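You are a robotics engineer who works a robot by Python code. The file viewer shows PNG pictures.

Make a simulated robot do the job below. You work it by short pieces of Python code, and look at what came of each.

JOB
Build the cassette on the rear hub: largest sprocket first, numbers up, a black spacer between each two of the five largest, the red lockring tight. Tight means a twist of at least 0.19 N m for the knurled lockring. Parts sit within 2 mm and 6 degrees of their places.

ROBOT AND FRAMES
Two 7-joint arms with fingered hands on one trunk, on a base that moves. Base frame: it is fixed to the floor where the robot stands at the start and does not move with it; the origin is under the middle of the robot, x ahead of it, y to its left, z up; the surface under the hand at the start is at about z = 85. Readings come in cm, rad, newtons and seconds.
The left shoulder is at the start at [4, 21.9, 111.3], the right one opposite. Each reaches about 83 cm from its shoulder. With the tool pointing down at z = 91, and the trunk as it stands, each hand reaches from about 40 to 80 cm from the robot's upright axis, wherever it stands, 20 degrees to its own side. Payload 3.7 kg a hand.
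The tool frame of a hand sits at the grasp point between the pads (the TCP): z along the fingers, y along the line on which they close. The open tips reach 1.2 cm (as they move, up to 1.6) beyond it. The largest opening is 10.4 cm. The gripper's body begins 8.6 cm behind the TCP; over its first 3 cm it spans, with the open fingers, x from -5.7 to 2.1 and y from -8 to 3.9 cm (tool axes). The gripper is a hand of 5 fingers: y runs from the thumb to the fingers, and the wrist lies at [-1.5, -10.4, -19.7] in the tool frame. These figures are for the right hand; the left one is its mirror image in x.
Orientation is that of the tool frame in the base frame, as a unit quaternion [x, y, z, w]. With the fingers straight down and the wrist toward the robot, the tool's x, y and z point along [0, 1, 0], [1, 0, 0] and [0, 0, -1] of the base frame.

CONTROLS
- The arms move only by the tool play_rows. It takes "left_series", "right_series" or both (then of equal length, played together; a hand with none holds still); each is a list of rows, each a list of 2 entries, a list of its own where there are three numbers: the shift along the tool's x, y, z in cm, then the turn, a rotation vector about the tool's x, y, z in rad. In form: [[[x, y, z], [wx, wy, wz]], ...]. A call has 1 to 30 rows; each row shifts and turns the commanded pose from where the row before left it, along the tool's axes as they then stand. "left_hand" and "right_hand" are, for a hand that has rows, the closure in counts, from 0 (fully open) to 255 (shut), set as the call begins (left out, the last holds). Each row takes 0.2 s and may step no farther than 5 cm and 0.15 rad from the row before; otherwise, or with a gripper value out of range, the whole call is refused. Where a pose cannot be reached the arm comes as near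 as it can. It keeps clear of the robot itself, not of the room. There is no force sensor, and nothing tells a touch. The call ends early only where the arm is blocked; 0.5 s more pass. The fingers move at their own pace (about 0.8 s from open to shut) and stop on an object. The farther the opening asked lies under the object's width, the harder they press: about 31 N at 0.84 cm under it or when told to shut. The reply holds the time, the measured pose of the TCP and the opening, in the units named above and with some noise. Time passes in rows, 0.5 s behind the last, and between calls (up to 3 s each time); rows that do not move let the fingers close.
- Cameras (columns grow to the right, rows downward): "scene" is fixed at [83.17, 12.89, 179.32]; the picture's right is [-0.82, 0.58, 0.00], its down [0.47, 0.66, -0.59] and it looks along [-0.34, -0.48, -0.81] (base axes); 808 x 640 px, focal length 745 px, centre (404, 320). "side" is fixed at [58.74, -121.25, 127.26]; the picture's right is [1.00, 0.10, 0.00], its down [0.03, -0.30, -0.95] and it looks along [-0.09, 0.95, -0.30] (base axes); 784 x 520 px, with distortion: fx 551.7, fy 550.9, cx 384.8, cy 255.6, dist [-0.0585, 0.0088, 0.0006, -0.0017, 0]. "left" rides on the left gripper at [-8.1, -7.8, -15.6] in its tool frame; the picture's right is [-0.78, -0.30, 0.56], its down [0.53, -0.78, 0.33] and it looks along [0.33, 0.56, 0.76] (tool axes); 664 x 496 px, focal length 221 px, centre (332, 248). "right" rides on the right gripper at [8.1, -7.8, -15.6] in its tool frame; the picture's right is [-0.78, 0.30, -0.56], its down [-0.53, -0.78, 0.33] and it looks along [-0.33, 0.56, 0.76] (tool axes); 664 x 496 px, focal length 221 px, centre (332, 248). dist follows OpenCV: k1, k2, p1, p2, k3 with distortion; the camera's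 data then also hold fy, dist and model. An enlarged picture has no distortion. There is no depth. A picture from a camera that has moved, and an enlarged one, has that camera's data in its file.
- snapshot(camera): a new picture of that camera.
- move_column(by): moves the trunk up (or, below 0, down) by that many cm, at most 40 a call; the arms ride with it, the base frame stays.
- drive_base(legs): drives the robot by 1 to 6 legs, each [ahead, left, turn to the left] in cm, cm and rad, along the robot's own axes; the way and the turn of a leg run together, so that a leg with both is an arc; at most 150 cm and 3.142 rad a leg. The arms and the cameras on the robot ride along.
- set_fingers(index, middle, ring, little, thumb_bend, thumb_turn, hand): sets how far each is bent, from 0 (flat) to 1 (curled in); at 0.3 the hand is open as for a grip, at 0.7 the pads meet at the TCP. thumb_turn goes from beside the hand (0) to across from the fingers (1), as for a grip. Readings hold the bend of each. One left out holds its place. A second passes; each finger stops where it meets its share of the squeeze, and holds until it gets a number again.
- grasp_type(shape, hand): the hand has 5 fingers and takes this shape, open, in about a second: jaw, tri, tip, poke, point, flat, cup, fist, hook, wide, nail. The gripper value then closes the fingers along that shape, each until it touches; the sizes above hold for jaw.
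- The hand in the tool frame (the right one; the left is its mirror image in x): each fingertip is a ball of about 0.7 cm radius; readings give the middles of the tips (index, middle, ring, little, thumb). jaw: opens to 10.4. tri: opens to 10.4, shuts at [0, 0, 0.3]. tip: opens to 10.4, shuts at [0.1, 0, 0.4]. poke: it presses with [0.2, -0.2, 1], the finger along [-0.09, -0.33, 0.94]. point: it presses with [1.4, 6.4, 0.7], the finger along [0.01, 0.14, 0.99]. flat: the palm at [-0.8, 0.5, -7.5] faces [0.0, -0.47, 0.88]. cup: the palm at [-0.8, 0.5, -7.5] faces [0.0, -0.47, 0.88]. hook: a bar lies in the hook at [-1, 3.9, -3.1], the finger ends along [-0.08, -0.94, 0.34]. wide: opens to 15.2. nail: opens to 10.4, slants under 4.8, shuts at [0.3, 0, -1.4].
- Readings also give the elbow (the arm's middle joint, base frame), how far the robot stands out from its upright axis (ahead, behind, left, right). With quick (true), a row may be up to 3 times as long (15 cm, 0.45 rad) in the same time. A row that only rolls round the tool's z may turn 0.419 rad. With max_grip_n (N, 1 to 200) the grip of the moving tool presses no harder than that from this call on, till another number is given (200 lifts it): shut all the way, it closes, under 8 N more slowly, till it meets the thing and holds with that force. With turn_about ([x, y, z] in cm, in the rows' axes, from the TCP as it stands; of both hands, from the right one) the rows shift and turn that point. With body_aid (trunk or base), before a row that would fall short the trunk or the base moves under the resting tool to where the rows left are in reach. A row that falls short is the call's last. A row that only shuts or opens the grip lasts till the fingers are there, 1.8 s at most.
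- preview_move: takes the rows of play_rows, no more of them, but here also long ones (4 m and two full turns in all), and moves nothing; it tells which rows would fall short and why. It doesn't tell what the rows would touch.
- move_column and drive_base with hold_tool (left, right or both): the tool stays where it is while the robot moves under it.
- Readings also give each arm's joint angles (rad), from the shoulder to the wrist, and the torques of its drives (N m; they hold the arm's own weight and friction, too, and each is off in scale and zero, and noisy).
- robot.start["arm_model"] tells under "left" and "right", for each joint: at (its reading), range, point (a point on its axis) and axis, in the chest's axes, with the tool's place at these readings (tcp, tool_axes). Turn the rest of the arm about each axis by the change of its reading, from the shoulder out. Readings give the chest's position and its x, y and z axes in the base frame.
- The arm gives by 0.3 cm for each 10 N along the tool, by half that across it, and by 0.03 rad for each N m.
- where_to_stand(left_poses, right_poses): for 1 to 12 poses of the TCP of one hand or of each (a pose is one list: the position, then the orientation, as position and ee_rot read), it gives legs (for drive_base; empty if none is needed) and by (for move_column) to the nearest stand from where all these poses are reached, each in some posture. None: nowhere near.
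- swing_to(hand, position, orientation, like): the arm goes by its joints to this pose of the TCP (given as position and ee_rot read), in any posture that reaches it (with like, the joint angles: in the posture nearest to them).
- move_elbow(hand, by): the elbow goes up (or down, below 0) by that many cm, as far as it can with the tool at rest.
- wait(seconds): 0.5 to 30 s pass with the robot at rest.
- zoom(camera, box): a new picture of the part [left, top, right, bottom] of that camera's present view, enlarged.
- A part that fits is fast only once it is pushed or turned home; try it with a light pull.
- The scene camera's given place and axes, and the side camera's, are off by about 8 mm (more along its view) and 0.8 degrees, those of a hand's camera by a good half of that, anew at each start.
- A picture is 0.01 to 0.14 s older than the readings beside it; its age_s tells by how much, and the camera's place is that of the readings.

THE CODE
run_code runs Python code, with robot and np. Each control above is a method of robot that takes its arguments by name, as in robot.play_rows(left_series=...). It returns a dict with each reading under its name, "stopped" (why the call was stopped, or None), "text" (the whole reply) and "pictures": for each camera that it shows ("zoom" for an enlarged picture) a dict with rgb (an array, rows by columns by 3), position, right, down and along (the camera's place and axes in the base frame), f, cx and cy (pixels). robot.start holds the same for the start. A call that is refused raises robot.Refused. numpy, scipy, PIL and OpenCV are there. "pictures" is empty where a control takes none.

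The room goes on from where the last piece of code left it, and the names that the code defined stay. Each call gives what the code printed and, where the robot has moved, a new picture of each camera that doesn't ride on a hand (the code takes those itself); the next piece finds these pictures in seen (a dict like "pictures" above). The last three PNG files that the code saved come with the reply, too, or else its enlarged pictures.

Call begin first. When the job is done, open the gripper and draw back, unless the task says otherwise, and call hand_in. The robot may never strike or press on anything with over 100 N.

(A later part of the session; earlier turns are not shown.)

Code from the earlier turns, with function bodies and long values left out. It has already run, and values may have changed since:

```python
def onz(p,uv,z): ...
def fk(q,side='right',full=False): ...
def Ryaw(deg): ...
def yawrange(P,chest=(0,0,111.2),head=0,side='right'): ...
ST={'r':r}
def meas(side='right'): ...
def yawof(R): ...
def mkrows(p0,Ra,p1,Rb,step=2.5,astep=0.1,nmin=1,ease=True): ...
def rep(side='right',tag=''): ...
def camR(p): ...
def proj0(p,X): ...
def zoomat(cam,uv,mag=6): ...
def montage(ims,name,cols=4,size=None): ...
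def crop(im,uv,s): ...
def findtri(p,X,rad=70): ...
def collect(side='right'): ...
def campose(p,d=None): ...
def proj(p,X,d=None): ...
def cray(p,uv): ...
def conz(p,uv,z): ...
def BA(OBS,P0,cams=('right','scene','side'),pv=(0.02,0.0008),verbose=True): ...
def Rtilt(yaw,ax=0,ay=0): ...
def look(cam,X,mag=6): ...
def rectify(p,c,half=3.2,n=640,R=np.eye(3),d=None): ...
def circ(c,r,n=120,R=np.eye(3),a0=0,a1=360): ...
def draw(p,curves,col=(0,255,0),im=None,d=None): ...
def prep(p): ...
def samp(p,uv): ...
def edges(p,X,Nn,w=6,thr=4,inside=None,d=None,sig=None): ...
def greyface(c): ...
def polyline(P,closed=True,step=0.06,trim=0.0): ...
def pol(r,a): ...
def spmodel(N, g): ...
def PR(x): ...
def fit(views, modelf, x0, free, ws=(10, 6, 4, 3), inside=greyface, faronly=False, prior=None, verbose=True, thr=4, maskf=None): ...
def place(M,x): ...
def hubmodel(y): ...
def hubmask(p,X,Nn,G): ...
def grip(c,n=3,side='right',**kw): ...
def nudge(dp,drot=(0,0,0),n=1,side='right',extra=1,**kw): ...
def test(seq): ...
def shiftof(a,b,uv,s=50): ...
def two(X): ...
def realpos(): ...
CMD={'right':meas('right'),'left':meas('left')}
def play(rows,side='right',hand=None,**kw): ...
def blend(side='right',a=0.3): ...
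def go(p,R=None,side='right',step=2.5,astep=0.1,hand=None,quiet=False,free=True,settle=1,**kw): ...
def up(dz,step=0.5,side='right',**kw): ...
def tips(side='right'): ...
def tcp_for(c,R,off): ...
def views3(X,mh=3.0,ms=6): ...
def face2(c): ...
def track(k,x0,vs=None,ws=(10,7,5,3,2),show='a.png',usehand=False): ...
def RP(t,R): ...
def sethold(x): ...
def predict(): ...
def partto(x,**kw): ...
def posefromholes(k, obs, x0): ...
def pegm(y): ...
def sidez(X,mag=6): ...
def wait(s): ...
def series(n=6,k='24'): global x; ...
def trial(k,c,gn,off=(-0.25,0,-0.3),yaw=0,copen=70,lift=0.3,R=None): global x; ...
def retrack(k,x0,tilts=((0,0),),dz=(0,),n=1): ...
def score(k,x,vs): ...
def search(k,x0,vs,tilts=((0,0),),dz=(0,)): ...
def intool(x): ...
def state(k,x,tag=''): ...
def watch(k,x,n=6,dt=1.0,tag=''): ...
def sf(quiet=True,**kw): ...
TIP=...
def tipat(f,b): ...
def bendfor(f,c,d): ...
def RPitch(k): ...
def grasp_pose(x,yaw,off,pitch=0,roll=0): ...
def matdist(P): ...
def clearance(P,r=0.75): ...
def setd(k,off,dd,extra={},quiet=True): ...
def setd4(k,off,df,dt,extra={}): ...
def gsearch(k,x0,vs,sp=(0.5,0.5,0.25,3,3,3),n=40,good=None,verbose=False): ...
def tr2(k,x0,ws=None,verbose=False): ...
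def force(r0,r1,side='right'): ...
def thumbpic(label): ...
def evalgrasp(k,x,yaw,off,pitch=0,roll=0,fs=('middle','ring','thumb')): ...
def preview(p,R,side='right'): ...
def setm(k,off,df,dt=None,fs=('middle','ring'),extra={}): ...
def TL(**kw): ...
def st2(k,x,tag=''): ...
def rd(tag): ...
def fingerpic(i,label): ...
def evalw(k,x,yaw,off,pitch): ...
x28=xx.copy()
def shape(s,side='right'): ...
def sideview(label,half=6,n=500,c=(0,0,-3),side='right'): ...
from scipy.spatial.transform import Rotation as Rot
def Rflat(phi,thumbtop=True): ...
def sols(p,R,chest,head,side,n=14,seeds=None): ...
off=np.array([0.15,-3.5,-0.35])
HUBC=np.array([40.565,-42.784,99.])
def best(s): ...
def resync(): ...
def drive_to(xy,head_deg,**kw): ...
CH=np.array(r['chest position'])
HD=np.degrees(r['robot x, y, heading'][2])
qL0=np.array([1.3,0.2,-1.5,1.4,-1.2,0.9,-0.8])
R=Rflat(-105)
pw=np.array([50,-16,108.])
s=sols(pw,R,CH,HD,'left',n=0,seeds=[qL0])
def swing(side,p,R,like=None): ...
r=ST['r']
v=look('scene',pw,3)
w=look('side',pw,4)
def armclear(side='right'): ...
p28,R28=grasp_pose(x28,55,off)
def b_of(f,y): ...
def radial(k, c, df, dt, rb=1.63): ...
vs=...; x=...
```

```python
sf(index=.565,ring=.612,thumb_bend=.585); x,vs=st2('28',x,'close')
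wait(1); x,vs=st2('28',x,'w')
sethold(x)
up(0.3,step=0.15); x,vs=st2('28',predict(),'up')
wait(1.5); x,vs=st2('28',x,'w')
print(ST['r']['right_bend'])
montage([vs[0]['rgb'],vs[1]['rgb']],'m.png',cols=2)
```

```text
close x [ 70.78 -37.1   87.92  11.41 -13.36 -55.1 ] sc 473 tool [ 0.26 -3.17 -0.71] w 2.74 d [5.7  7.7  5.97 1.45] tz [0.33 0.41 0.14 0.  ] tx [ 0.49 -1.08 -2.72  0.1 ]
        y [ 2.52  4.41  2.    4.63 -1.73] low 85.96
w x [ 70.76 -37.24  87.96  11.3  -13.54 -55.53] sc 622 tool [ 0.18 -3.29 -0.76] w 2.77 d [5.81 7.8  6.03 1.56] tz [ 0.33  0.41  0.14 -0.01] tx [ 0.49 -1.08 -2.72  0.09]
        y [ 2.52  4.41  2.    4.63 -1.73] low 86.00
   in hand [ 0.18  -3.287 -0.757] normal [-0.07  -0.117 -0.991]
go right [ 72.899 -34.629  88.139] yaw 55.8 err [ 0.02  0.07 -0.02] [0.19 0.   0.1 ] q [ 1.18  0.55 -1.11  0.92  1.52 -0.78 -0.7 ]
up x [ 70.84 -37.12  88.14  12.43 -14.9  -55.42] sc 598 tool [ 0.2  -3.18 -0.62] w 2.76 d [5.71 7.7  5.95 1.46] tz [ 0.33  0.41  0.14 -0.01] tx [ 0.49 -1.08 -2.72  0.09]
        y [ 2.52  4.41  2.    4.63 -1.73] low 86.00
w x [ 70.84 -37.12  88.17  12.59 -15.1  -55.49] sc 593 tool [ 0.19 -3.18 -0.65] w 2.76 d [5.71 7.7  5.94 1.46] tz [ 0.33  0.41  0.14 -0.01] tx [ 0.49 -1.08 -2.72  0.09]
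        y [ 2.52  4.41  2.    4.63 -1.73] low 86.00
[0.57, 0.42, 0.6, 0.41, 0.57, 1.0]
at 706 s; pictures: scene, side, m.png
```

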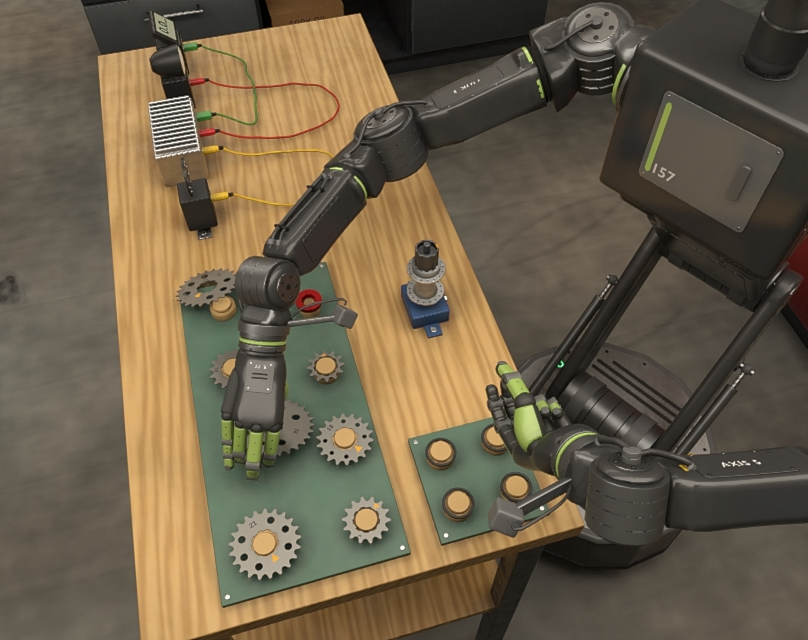

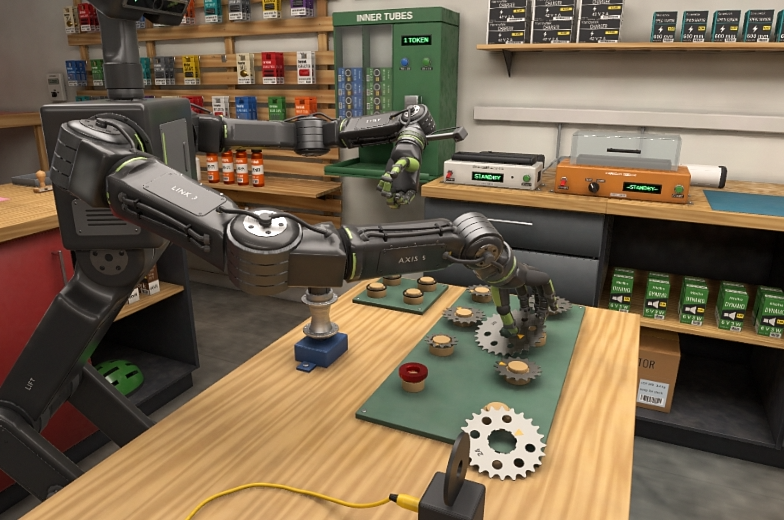

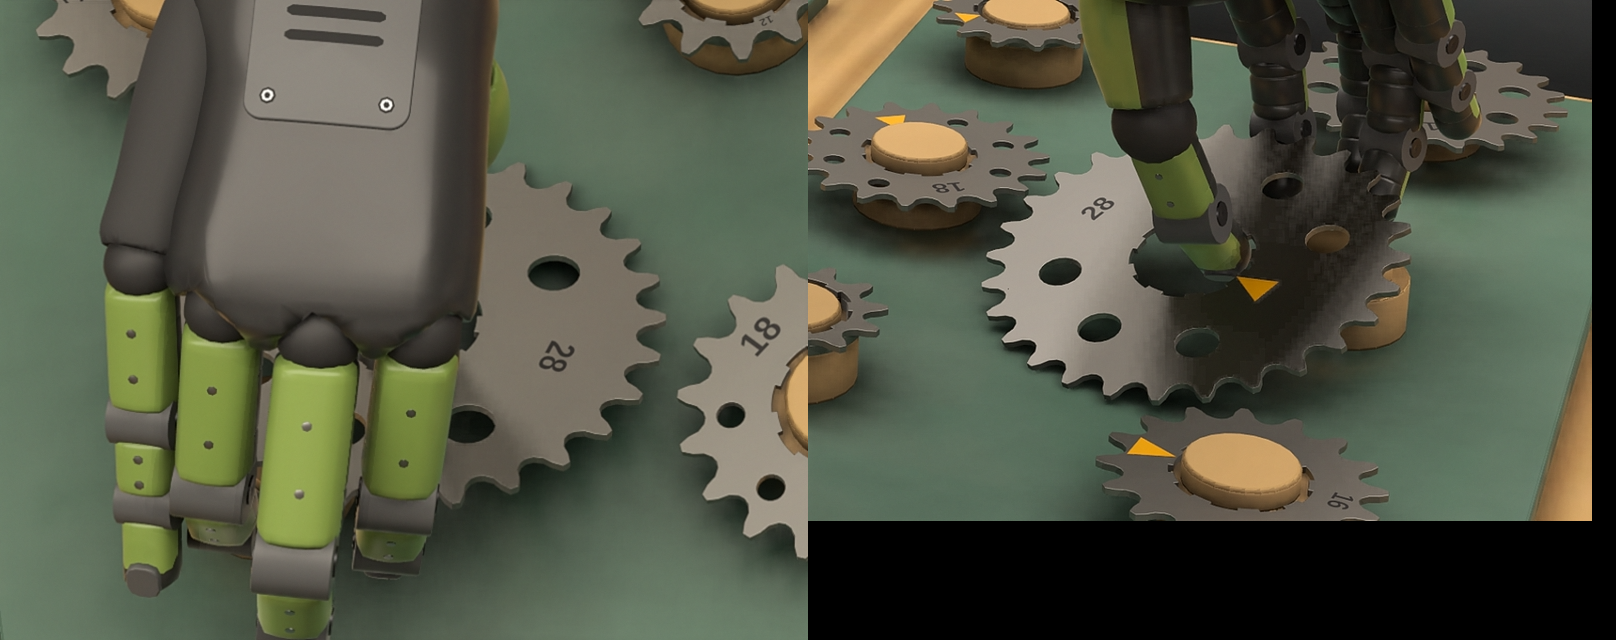

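```python
for i in range(3):
    sethold(x)
    up(0.3,step=0.15,quiet=True); x,vs=st2('28',predict(),'up')
sethold(x)
wait(1.5); x,vs=st2('28',x,'w')
print(ST['r']['right_bend'])
montage([vs[0]['rgb'],vs[1]['rgb']],'m.png',cols=2)
```

```text
in hand [ 0.193 -3.182 -0.647] normal [-0.059 -0.15  -0.987]
up x [ 70.88 -37.09  88.46  15.05 -17.29 -53.98] sc 574 tool [ 0.26 -3.13 -0.6 ] w 2.85 d [5.74 7.66 5.93 1.56] tz [ 0.34  0.41  0.14 -0.05] tx [ 0.71 -1.08 -2.72  0.22]
        y [ 2.59  4.41  2.    4.63 -1.57] low 85.98
   in hand [ 0.261 -3.13  -0.6  ] normal [-0.051 -0.206 -0.977]
up x [ 70.98 -36.94  88.79  22.83 -13.21 -53.79] sc 628 tool [ 0.27 -2.95 -0.59] w 2.54 d [5.6  7.48 5.79 1.51] tz [ 0.24  0.41  0.14 -0.12] tx [ 0.81 -1.08 -2.72  0.26]
        y [ 2.62  4.41  2.    4.63 -1.44] low 85.99
   in hand [ 0.273 -2.952 -0.59 ] normal [-0.179 -0.276 -0.945]
up x [ 70.99 -36.88  89.08  26.05 -14.47 -53.96] sc 635 tool [ 0.33 -2.88 -0.5 ] w 2.36 d [5.25 7.43 5.76 1.45] tz [ 0.37  0.41  0.14 -0.12] tx [ 0.57 -1.08 -2.72  0.26]
        y [ 2.36  4.41  2.    4.63 -1.44] low 85.96
   in hand [ 0.325 -2.884 -0.499] normal [-0.188 -0.332 -0.924]
w x [ 70.98 -36.84  89.09  26.15 -14.3  -53.75] sc 618 tool [ 0.36 -2.86 -0.51] w 2.37 d [5.22 7.41 5.75 1.42] tz [ 0.37  0.41  0.14 -0.12] tx [ 0.57 -1.08 -2.72  0.26]
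        y [ 2.36  4.41  2.    4.63 -1.44] low 85.97
[0.57, 0.42, 0.6, 0.41, 0.58, 1.0]
at 711 s; pictures: scene, side, m.png
```

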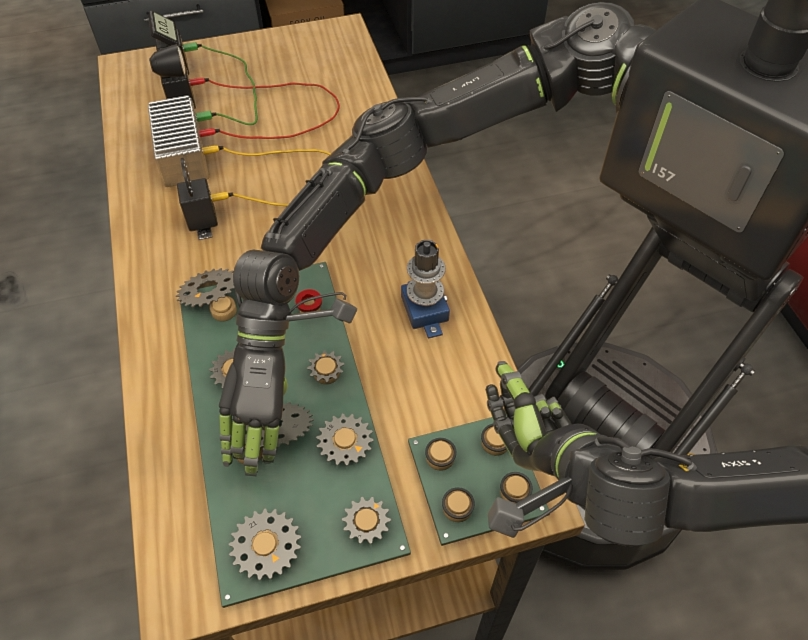

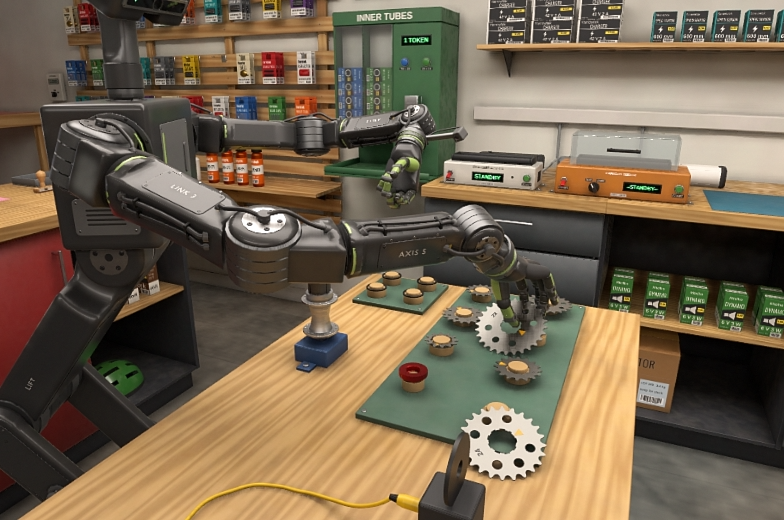

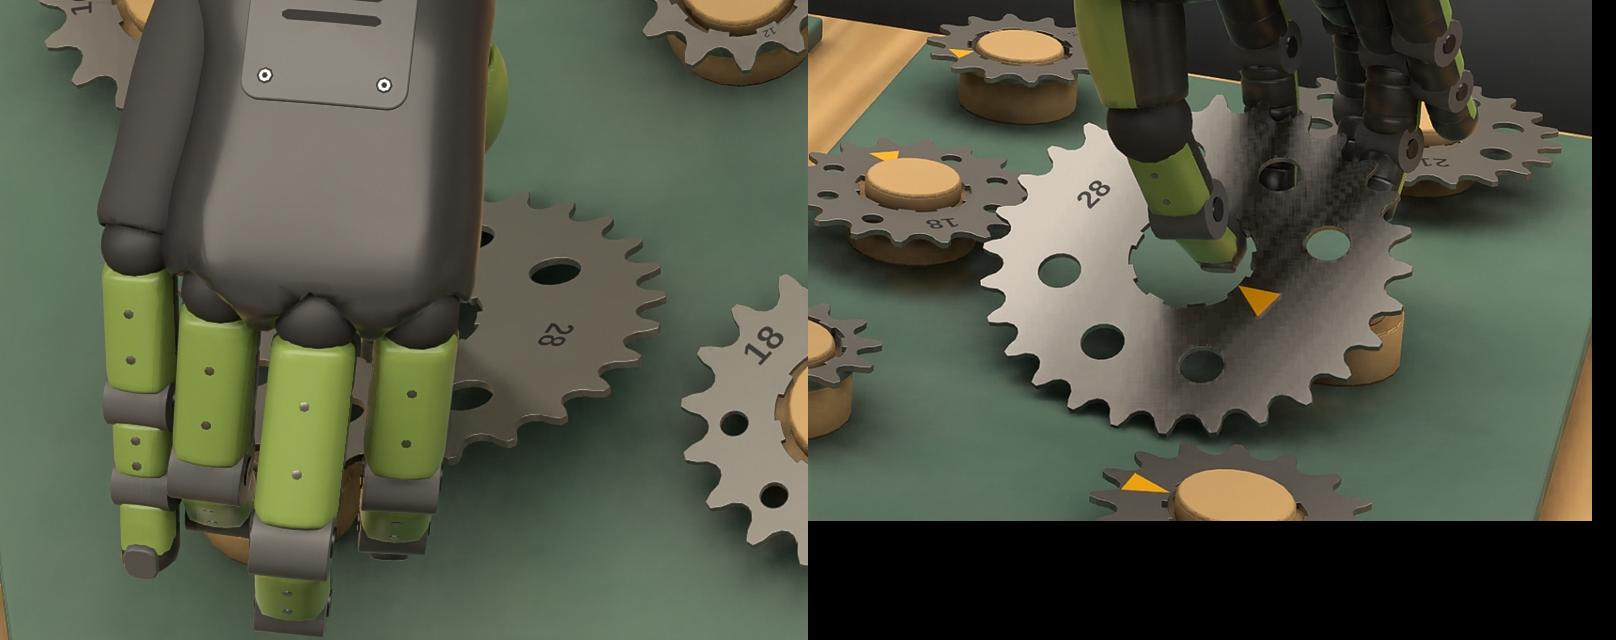

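```python
up(-0.6,step=0.2,quiet=True); x,vs=st2('28',x+np.array([0,0,-.4,-6,0,0]),'dn')
up(-0.6,step=0.2,quiet=True); x,vs=st2('28',x+np.array([0,0,-.5,-6,0,0]),'dn')
sf(index=.54,ring=.585,thumb_bend=.57); x,vs=st2('28',x,'op')
sf(index=.51,ring=.56,thumb_bend=.55); x,vs=st2('28',np.array([70.8,-37.2,87.6,4,-13.2,-54.]),'op')
sf(index=.48,ring=.535,thumb_bend=.52); x,vs=st2('28',x,'op')
montage([vs[0]['rgb'],vs[1]['rgb']],'m.png',cols=2)
```

```text
dn x [ 70.97 -36.9   88.69  21.88 -12.63 -53.89] sc 613 tool [ 0.28 -2.85 -0.72] w 2.44 d [5.55 7.38 5.7  1.63] tz [ 0.4   0.41  0.14 -0.25] tx [ 0.6  -1.08 -2.72  0.24]
        y [ 2.69  4.41  2.    4.63 -1.22] low 85.99
dn x [ 70.98 -36.8   88.49  20.41 -11.18 -53.87] sc 603 tool [ 0.26 -2.71 -1.11] w 2.56 d [5.78 7.24 5.57 1.74] tz [ 0.42  0.41  0.14 -0.39] tx [ 0.48 -1.08 -2.72  0.31]
        y [ 3.07  4.41  2.    4.63 -0.97] low 85.98
op x [ 71.12 -36.27  88.59  18.26  -8.06 -53.02] sc 88 tool [ 0.44 -2.18 -1.14] w 3.95 d [4.93 6.77 5.48 0.59] tz [0.36 0.41 0.15 0.31] tx [ 0.65 -1.08 -2.8  -0.02]
        y [ 2.74  4.41  2.24  4.61 -2.55] low 86.40
op x [ 70.61 -37.62  87.55   3.45 -12.83 -53.84] sc 662 tool [ 0.23 -3.75 -0.33] w 4.54 d [7.04 8.26 6.94 0.99] tz [0.42 0.41 0.17 0.3 ] tx [ 0.61 -1.08 -2.75 -0.04]
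        y [ 3.28  4.41  2.52  4.61 -2.79] low 86.02
op x [ 70.61 -37.62  87.55   3.48 -12.84 -53.82] sc 648 tool [ 0.23 -3.75 -0.33] w 5.19 d [7.34 8.26 7.43 0.67] tz [0.44 0.41 0.03 0.28] tx [ 0.54 -1.08 -2.81 -0.02]
        y [ 3.59  4.41  3.03  4.61 -3.12] low 86.02
at 717 s; pictures: scene, side, m.png
```

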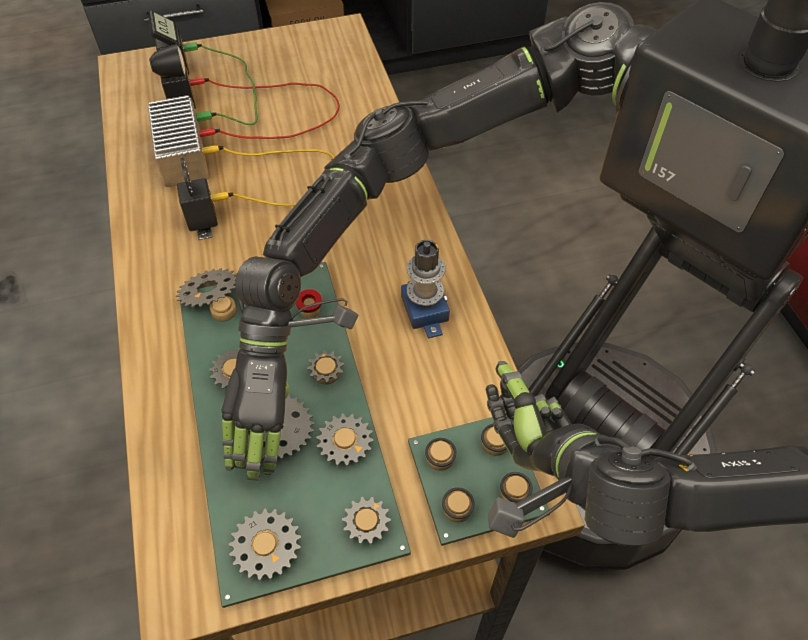

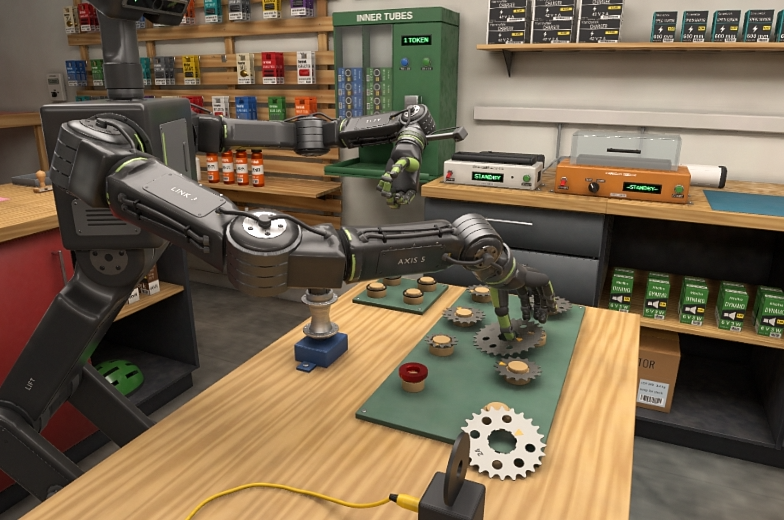

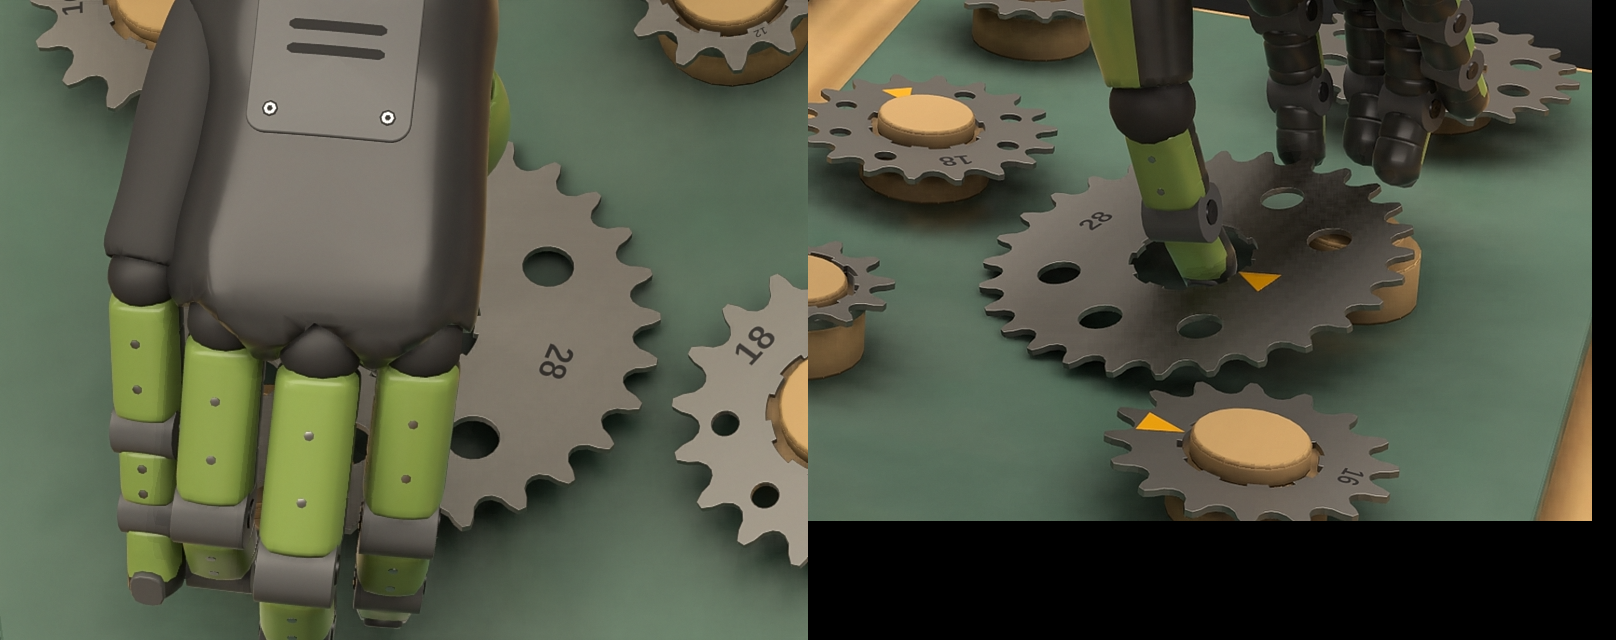

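```python
x28=x.copy()
p,R=CMD['right']
go(p-4*R[:,2],R,step=1)
go(np.array([62,-42,100.]),Ryaw(5))
ims=[]
sf(index=.2,ring=.15,little=.1,thumb_bend=.51)
for b in (.72,.78,.82,.86,.90,.95):
    sf(middle=b); wait(0.7); ims.append(sideview('mid %.2f'%b,half=5,c=(-1.1,1,-2.5)))
montage(ims,'m.png',cols=3)
```

```text
go right [ 72.035 -34.922  91.826] yaw 55.8 err [-0.19  0.    0.01] [-0.12 -0.02 -0.14] q [ 1.22  0.61 -1.1   1.04  1.47 -0.84 -0.59]
go right [ 62. -42. 100.] yaw 5.0 err [-0.02  0.07  0.03] [ 0.01 -0.16 -0.06] q [ 1.33  0.89 -1.15  1.7   0.96 -1.38  0.84]
mid 0.72 [[0.79, 7.18, -0.27], [-1.09, 0.37, 0.13], [-3.02, 8.01, -0.88], [-4.94, 6.98, -2.92], [0.01, -3.15, 0.3]] [0.21, 0.72, 0.15, 0.09, 0.55, 0.99] 8.88
mid 0.78 [[0.79, 7.18, -0.27], [-0.93, -0.71, -0.99], [-3.02, 8.01, -0.88], [-4.94, 6.98, -2.92], [-0.04, -3.34, 0.24]] [0.2, 0.78, 0.15, 0.09, 0.5, 0.99] 8.92
mid 0.82 [[0.79, 7.18, -0.27], [-1.07, -1.25, -2.06], [-3.02, 8.01, -0.88], [-4.94, 6.98, -2.92], [-0.04, -3.34, 0.24]] [0.2, 0.82, 0.15, 0.09, 0.5, 0.99] 8.93
mid 0.86 [[0.79, 7.18, -0.27], [-0.92, -1.43, -3.0], [-3.02, 8.01, -0.88], [-4.94, 6.98, -2.92], [-0.04, -3.34, 0.24]] [0.2, 0.86, 0.15, 0.09, 0.5, 0.99] 8.93
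mid 0.90 [[0.79, 7.18, -0.27], [-0.95, -1.36, -3.9], [-3.02, 8.01, -0.88], [-4.94, 6.98, -2.92], [-0.04, -3.34, 0.24]] [0.2, 0.9, 0.15, 0.09, 0.5, 0.99] 8.93
mid 0.95 [[0.79, 7.18, -0.27], [-0.98, -1.21, -4.86], [-3.02, 8.01, -0.88], [-4.94, 6.98, -2.92], [-0.04, -3.34, 0.24]] [0.2, 0.95, 0.15, 0.09, 0.5, 0.99] 8.94
at 733 s; pictures: scene, side, m.png
```

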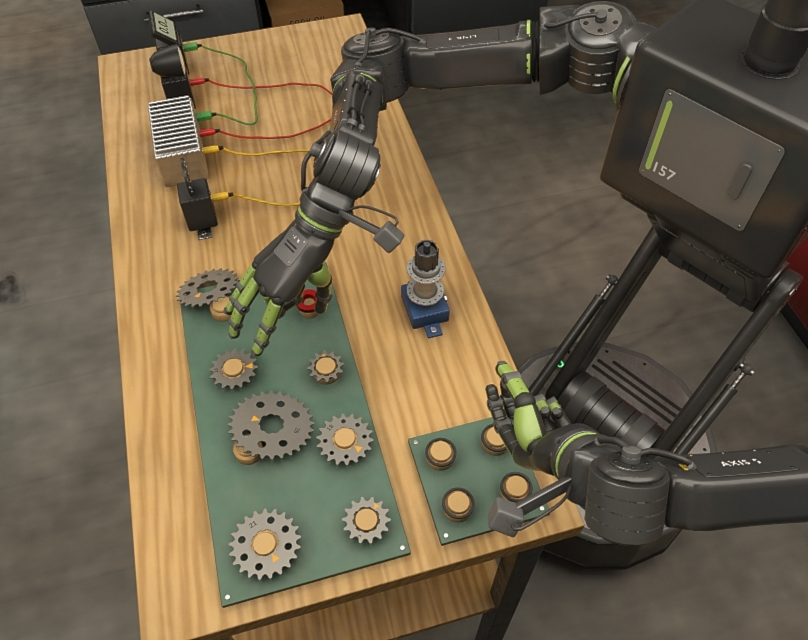

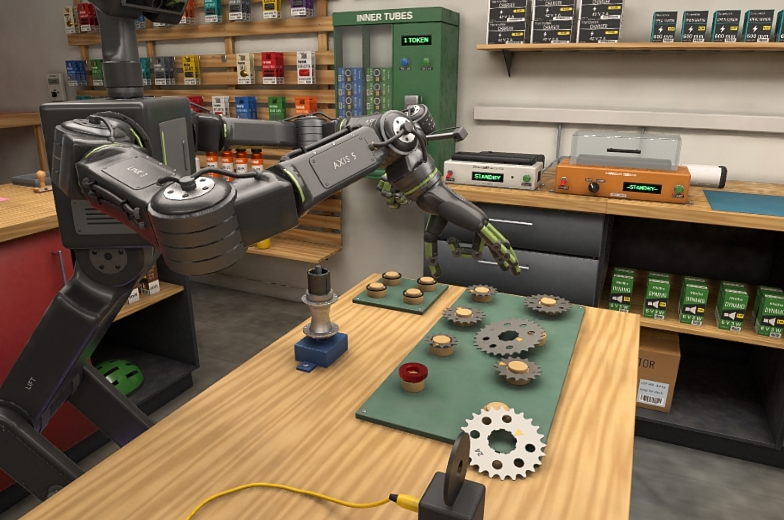

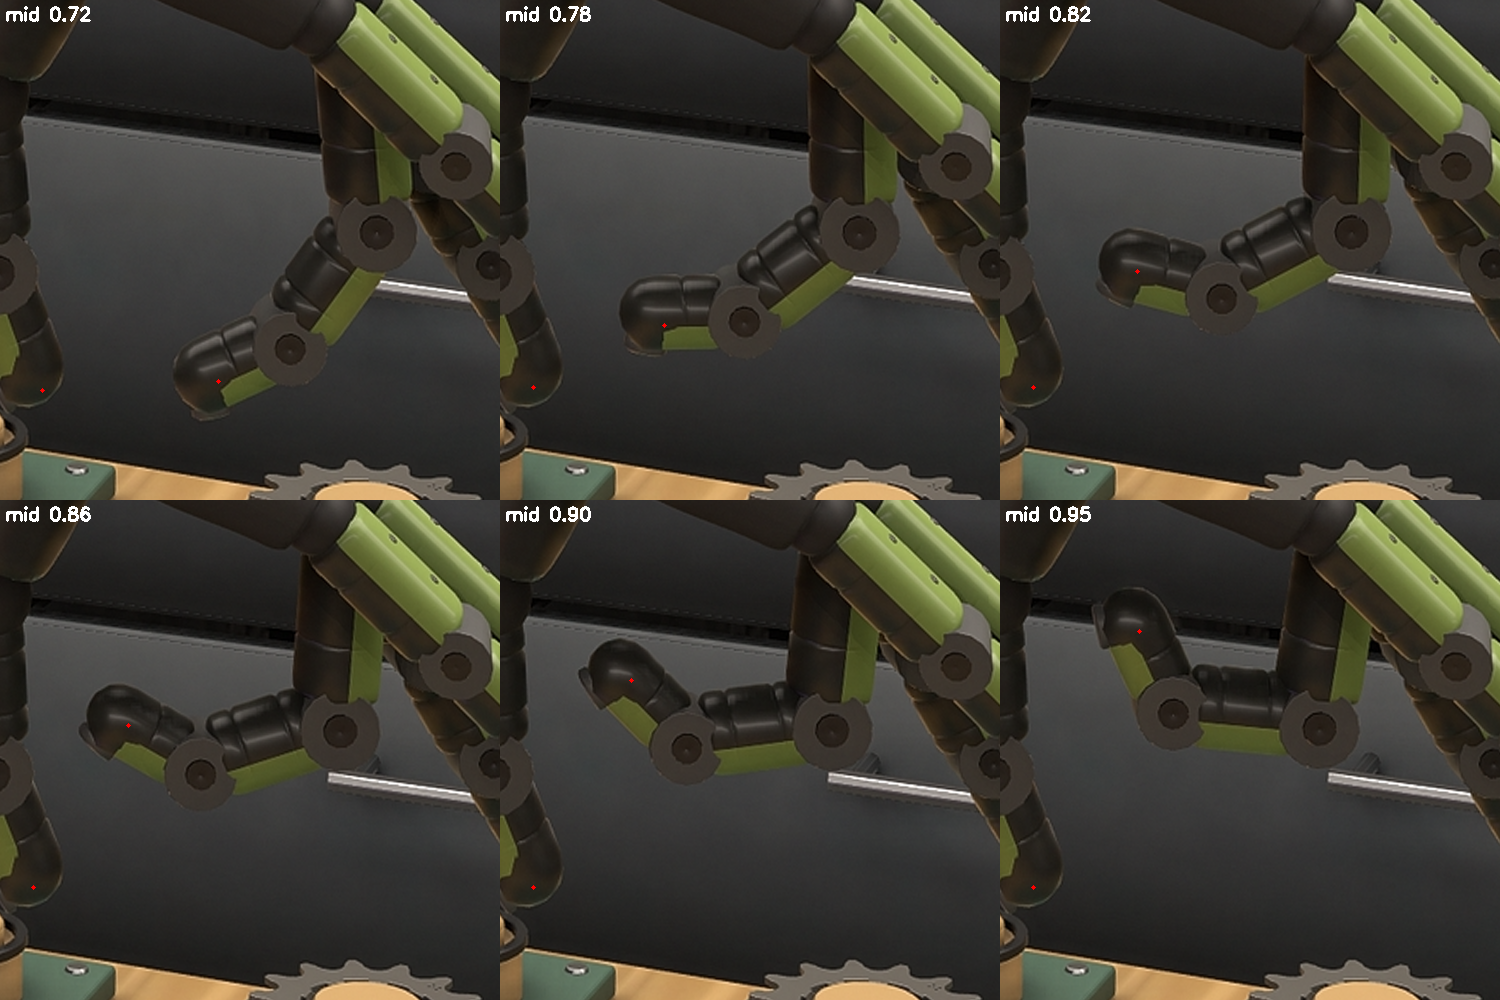

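```python
sf(middle=.80); wait(.5)
sf(index=.51,ring=.56,little=.40,thumb_bend=.48); wait(1.5)
print(ST['r']['right_fingertips'],ST['r']['right_bend'])
off=np.array([0.15,-3.9,-0.35])
p28,R28=grasp_pose(x28,55,off)
go(p28-6*R28[:,2],R28); 
go(p28-2*R28[:,2],R28,step=1.5); x,vs=st2('28',x28,'above')
go(p28,R28,step=0.5); print(armclear())
x,vs=st2('28',x28,'down')
for df,dt in ((6.7,0.7),(6.5,1.05),(6.35,1.25),(6.2,1.38)):
    print(radial('28',off,df,dt)); x,vs=st2('28',x,'close')
montage([vs[0]['rgb'],vs[1]['rgb']],'m.png',cols=2)
```

```text
[[0.62, 4.84, 0.58], [-0.94, -1.0, -1.6], [-2.76, 2.63, 0.04], [-4.31, 4.73, -1.41], [0.0, -3.62, 0.35]] [0.36, 0.8, 0.56, 0.4, 0.51, 1.0]
go right [ 71.632 -34.869  93.76 ] yaw 55.8 err [ 0.02 -0.03 -0.11] [-0.1   0.22 -0.16] q [ 1.25  0.63 -1.12  1.08  1.48 -0.87 -0.55]
go right [ 72.52  -34.628  89.868] yaw 55.8 err [-0.01 -0.15 -0.12] [-0.1   0.22 -0.16] q [ 1.2   0.57 -1.12  0.96  1.5  -0.8  -0.65]
above x [ 70.61 -37.62  87.55   3.46 -12.81 -53.82] sc 731 tool [ 0.16 -3.85  1.63] w 6.99 d [8.7  3.06 7.11 0.28] tz [ 0.58 -1.6   0.04  0.35] tx [ 0.62 -0.94 -2.76  0.  ]
        y [ 4.84 -1.    2.63  4.73 -3.62] low 86.02
go right [ 72.964 -34.507  87.921] yaw 55.8 err [-0.01 -0.01  0.1 ] [-0.1   0.22 -0.16] q [ 1.18  0.54 -1.11  0.9   1.52 -0.78 -0.7 ]
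([15.6, 12.7], [36.34, -56.47, 107.24])
down x [ 70.61 -37.62  87.55   3.47 -12.83 -53.83] sc 604 tool [ 0.15 -3.9  -0.31] w 7.0 d [8.79 3.1  7.15 0.32] tz [ 0.55 -1.6   0.04  0.35] tx [ 0.7  -0.94 -2.76  0.  ]
        y [ 4.87 -1.    2.63  4.73 -3.62] low 86.02
{'index': 0.5434714631876563, 'ring': 0.5961977134470016, 'thumb_bend': 0.5192307692307693}
close x [ 70.61 -37.62  87.55   3.47 -12.83 -53.83] sc 607 tool [ 0.15 -3.9  -0.32] w 6.34 d [8.45 3.1  6.78 0.6 ] tz [ 0.59 -1.6  -0.02  0.31] tx [ 0.7  -0.94 -2.76 -0.02]
        y [ 4.53 -1.    2.22  4.73 -3.33] low 86.02
{'index': 0.5586265397460166, 'ring': 0.6125258418491538, 'thumb_bend': 0.5461538461538462}
close x [ 70.61 -37.62  87.55   3.48 -12.83 -53.84] sc 596 tool [ 0.15 -3.9  -0.32] w 5.7 d [8.11 3.1  6.61 1.06] tz [ 0.69 -1.6  -0.02  0.37] tx [ 0.66 -0.94 -2.77  0.12]
        y [ 4.19 -1.    2.03  4.73 -2.84] low 86.02
{'index': 0.5698481306831906, 'ring': 0.6246856944168085, 'thumb_bend': 0.5615384615384615}
close x [ 70.43 -37.38  87.54   3.94 -12.56 -58.09] sc 642 tool [ 0.43 -3.8  -0.32] w 5.16 d [7.95 3.12 6.49 1.35] tz [ 0.73 -1.6  -0.05  0.4 ] tx [ 0.73 -0.94 -2.79  0.05]
        y [ 4.14 -1.    1.83  4.73 -2.51] low 86.01
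{'index': 0.5810710603920768, 'ring': 0.6369202255146952, 'thumb_bend': 0.5715384615384616}
close x [ 70.45 -36.88  87.58   4.68 -12.69 -59.46] sc 646 tool [ 0.69 -3.38 -0.34] w 3.83 d [6.36 2.89 6.61 1.21] tz [ 0.54 -1.6   0.04  0.27] tx [ 0.61 -0.94 -2.76  0.16]
        y [ 2.98 -1.    2.25  4.73 -2.3 ] low 86.03
at 747 s; pictures: scene, side, m.png
```

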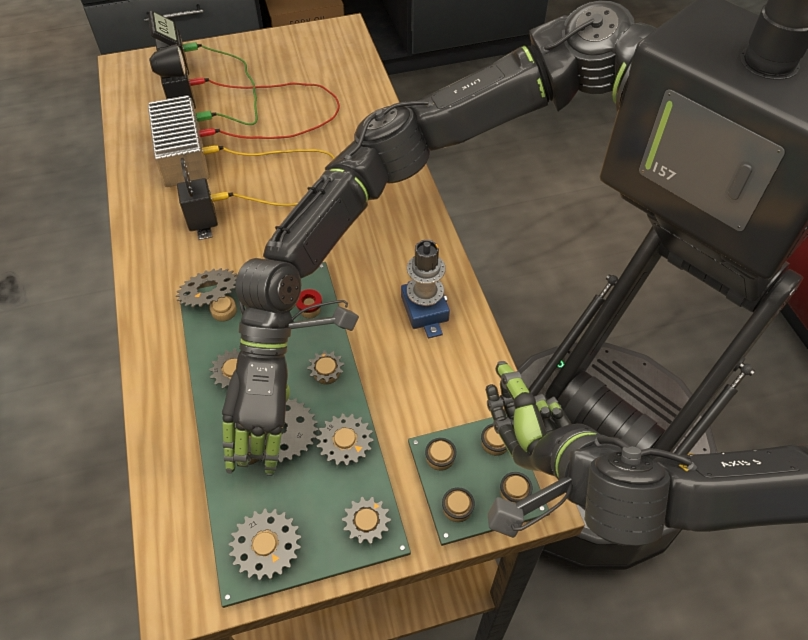

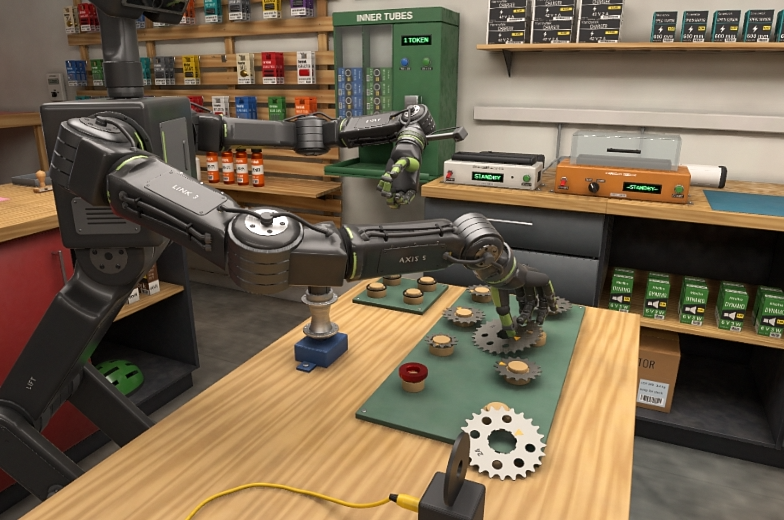

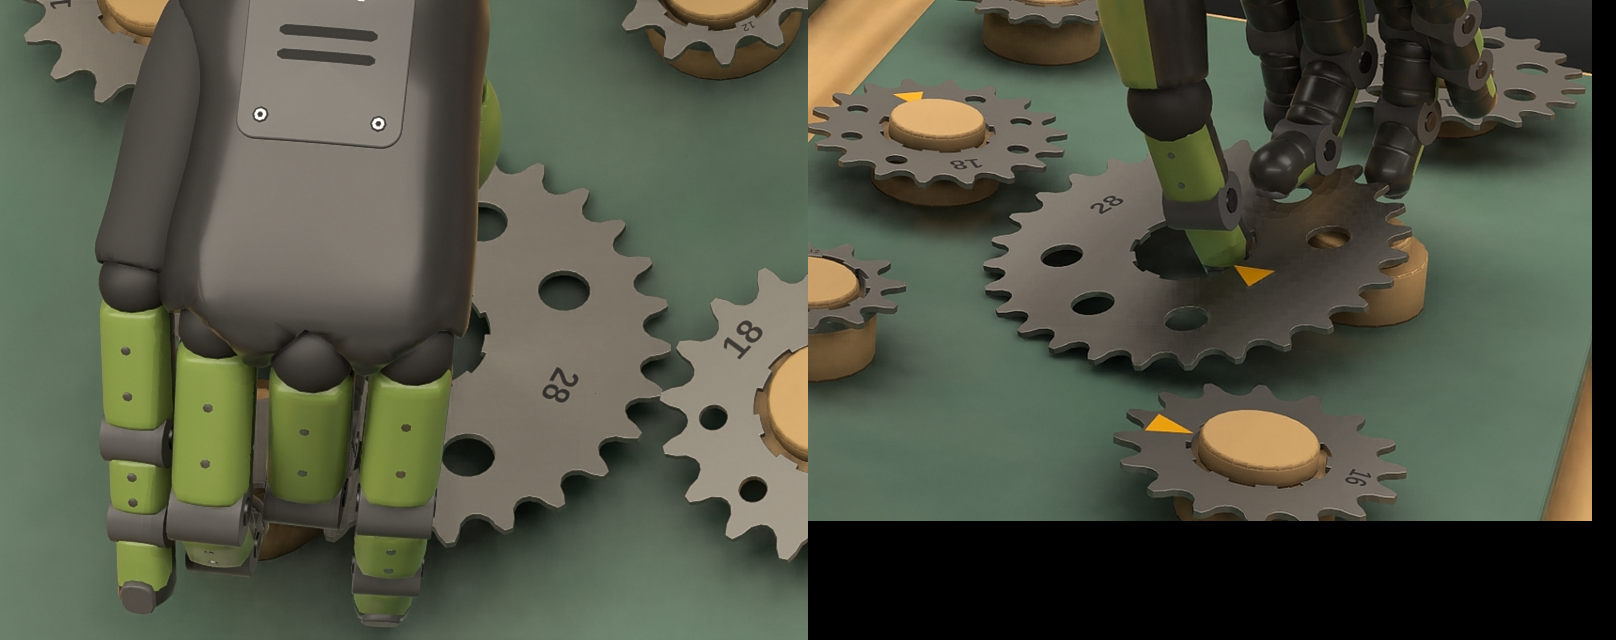

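```python
wait(1.5); x,vs=st2('28',x,'w'); print(ST['r']['right_bend'])
for i in range(3):
    sethold(x)
    p,R=CMD['right']; go(p+np.array([0.12,-0.1,0.3]),R,step=0.15,quiet=True); x,vs=st2('28',predict(),'up')
sethold(x)
print(ST['r']['right_bend'])
montage([vs[0]['rgb'],vs[1]['rgb']],'m.png',cols=2)
```

```text
w x [ 70.39 -37.01  87.72   6.24 -13.61 -60.89] sc 644 tool [ 0.65 -3.5  -0.49] w 3.57 d [6.22 2.96 6.23 1.26] tz [ 0.62 -1.6   0.12  0.48] tx [ 0.66 -0.94 -2.83  0.2 ]
        y [ 2.72 -1.    1.67  4.73 -2.32] low 86.02
[0.53, 0.8, 0.62, 0.4, 0.61, 1.0]
   in hand [ 0.65  -3.502 -0.49 ] normal [-0.016 -0.048 -0.999]
up x [ 70.63 -37.09  87.9    6.83 -15.45 -61.65] sc 657 tool [ 0.58 -3.42 -0.39] w 3.56 d [6.14 2.86 6.01 1.17] tz [ 0.62 -1.6   0.17  0.48] tx [ 0.66 -0.94 -2.8   0.2 ]
        y [ 2.72 -1.    1.55  4.73 -2.32] low 86.01
   in hand [ 0.581 -3.424 -0.386] normal [ 0.005 -0.076 -0.997]
up x [ 70.8  -37.22  88.08   7.46 -17.13 -61.87] sc 625 tool [ 0.57 -3.46 -0.31] w 3.53 d [6.18 2.88 6.04 1.2 ] tz [ 0.62 -1.6   0.17  0.48] tx [ 0.66 -0.94 -2.8   0.2 ]
        y [ 2.72 -1.    1.55  4.73 -2.32] low 86.01
   in hand [ 0.57  -3.457 -0.307] normal [ 0.023 -0.102 -0.995]
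up x [ 70.94 -37.29  88.3    8.27 -19.51 -61.58] sc 646 tool [ 0.58 -3.43 -0.17] w 3.53 d [6.15 2.87 6.02 1.17] tz [ 0.62 -1.6   0.17  0.48] tx [ 0.66 -0.94 -2.8   0.2 ]
        y [ 2.72 -1.    1.55  4.73 -2.32] low 85.99
   in hand [ 0.575 -3.432 -0.17 ] normal [ 0.049 -0.137 -0.989]
[0.53, 0.8, 0.63, 0.4, 0.61, 1.0]
at 752 s; pictures: scene, side, m.png
```

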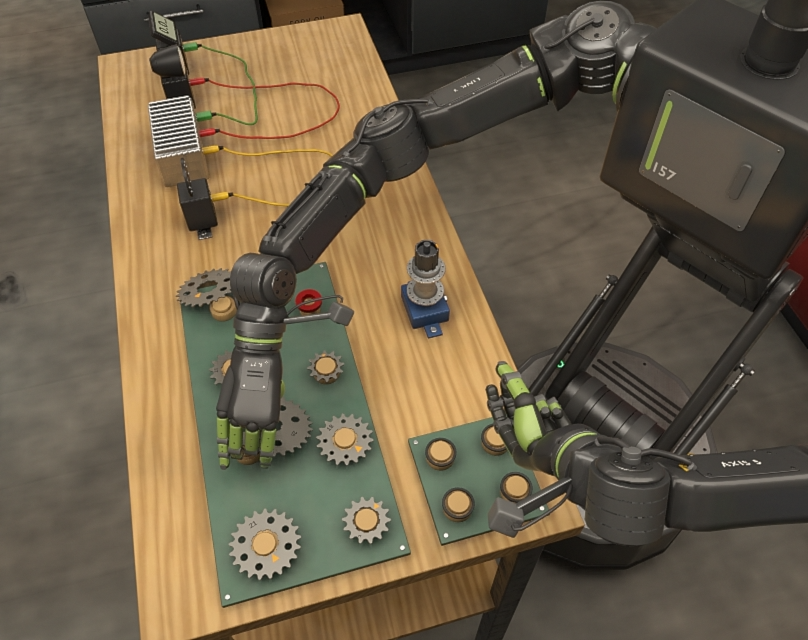

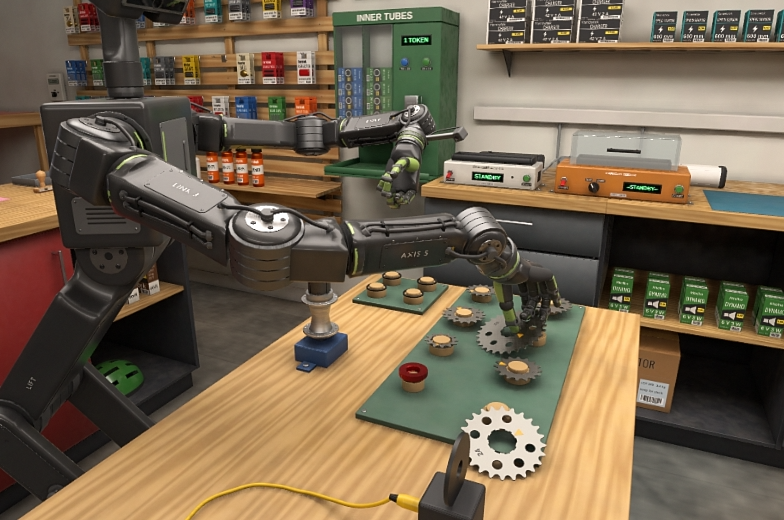

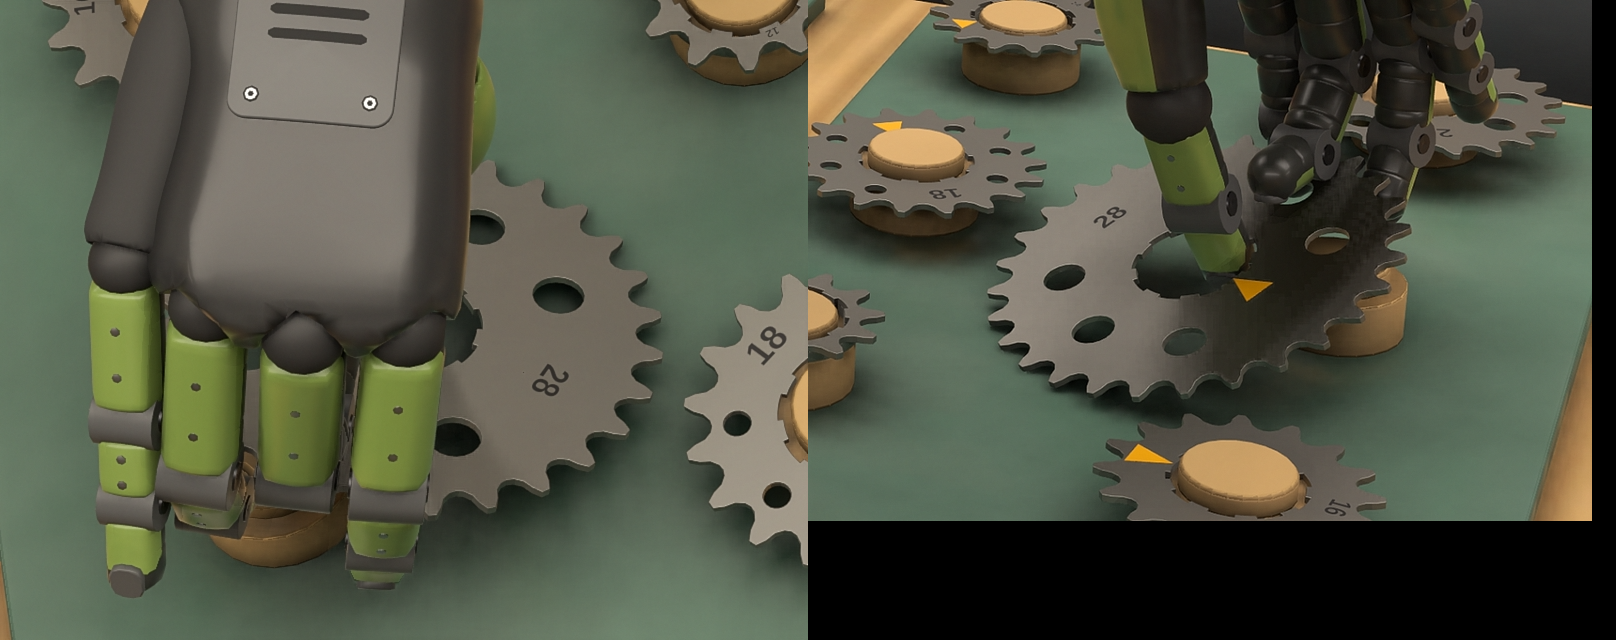

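```python
sf(thumb_bend=.60); x,vs=st2('28',x,'th'); print(ST['r']['right_bend'])
for i in range(2):
    sethold(x)
    up(0.3,step=0.15,quiet=True); x,vs=st2('28',predict(),'up')
sethold(x)
print(ST['r']['right_bend'])
montage([vs[0]['rgb'],vs[1]['rgb']],'m.png',cols=2)
```

```text
th x [ 70.91 -37.33  88.27  11.77 -17.45 -60.96] sc 523 tool [ 0.59 -3.49 -0.14] w 3.16 d [5.99 2.92 5.94 1.41] tz [ 0.67 -1.6   0.17  0.5 ] tx [ 0.59 -0.94 -2.74  0.27]
        y [ 2.5  -1.    1.43  4.73 -2.12] low 85.97
[0.55, 0.8, 0.64, 0.4, 0.66, 0.99]
   in hand [ 0.587 -3.49  -0.144] normal [-0.014 -0.166 -0.986]
up x [ 71.52 -37.58  88.03  15.88 -12.98 -56.79] sc 162 tool [ 0.03 -3.47  0.52] w 3.38 d [5.89 2.84 6.09 1.08] tz [ 0.45 -1.5  -0.06  0.48] tx [ 0.49 -1.   -2.81  0.17]
        y [ 2.41 -0.82  1.92  4.73 -2.39] low 85.78
   in hand [ 0.028 -3.465  0.524] normal [-0.117 -0.182 -0.976]
up x [ 70.97 -37.14  88.3   15.69 -14.81 -59.69] sc 509 tool [ 0.71 -3.4   0.46] w 3.24 d [6.18 2.9  6.49 1.41] tz [ 0.52 -1.53 -0.09  0.49] tx [ 0.5  -0.91 -2.89  0.58]
        y [ 2.78 -1.    2.    4.73 -2.  ] low 85.95
   in hand [ 0.71  -3.401  0.465] normal [-0.089 -0.197 -0.976]
[0.53, 0.8, 0.61, 0.4, 0.67, 0.98]
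at 755 s; pictures: scene, side, m.png
```

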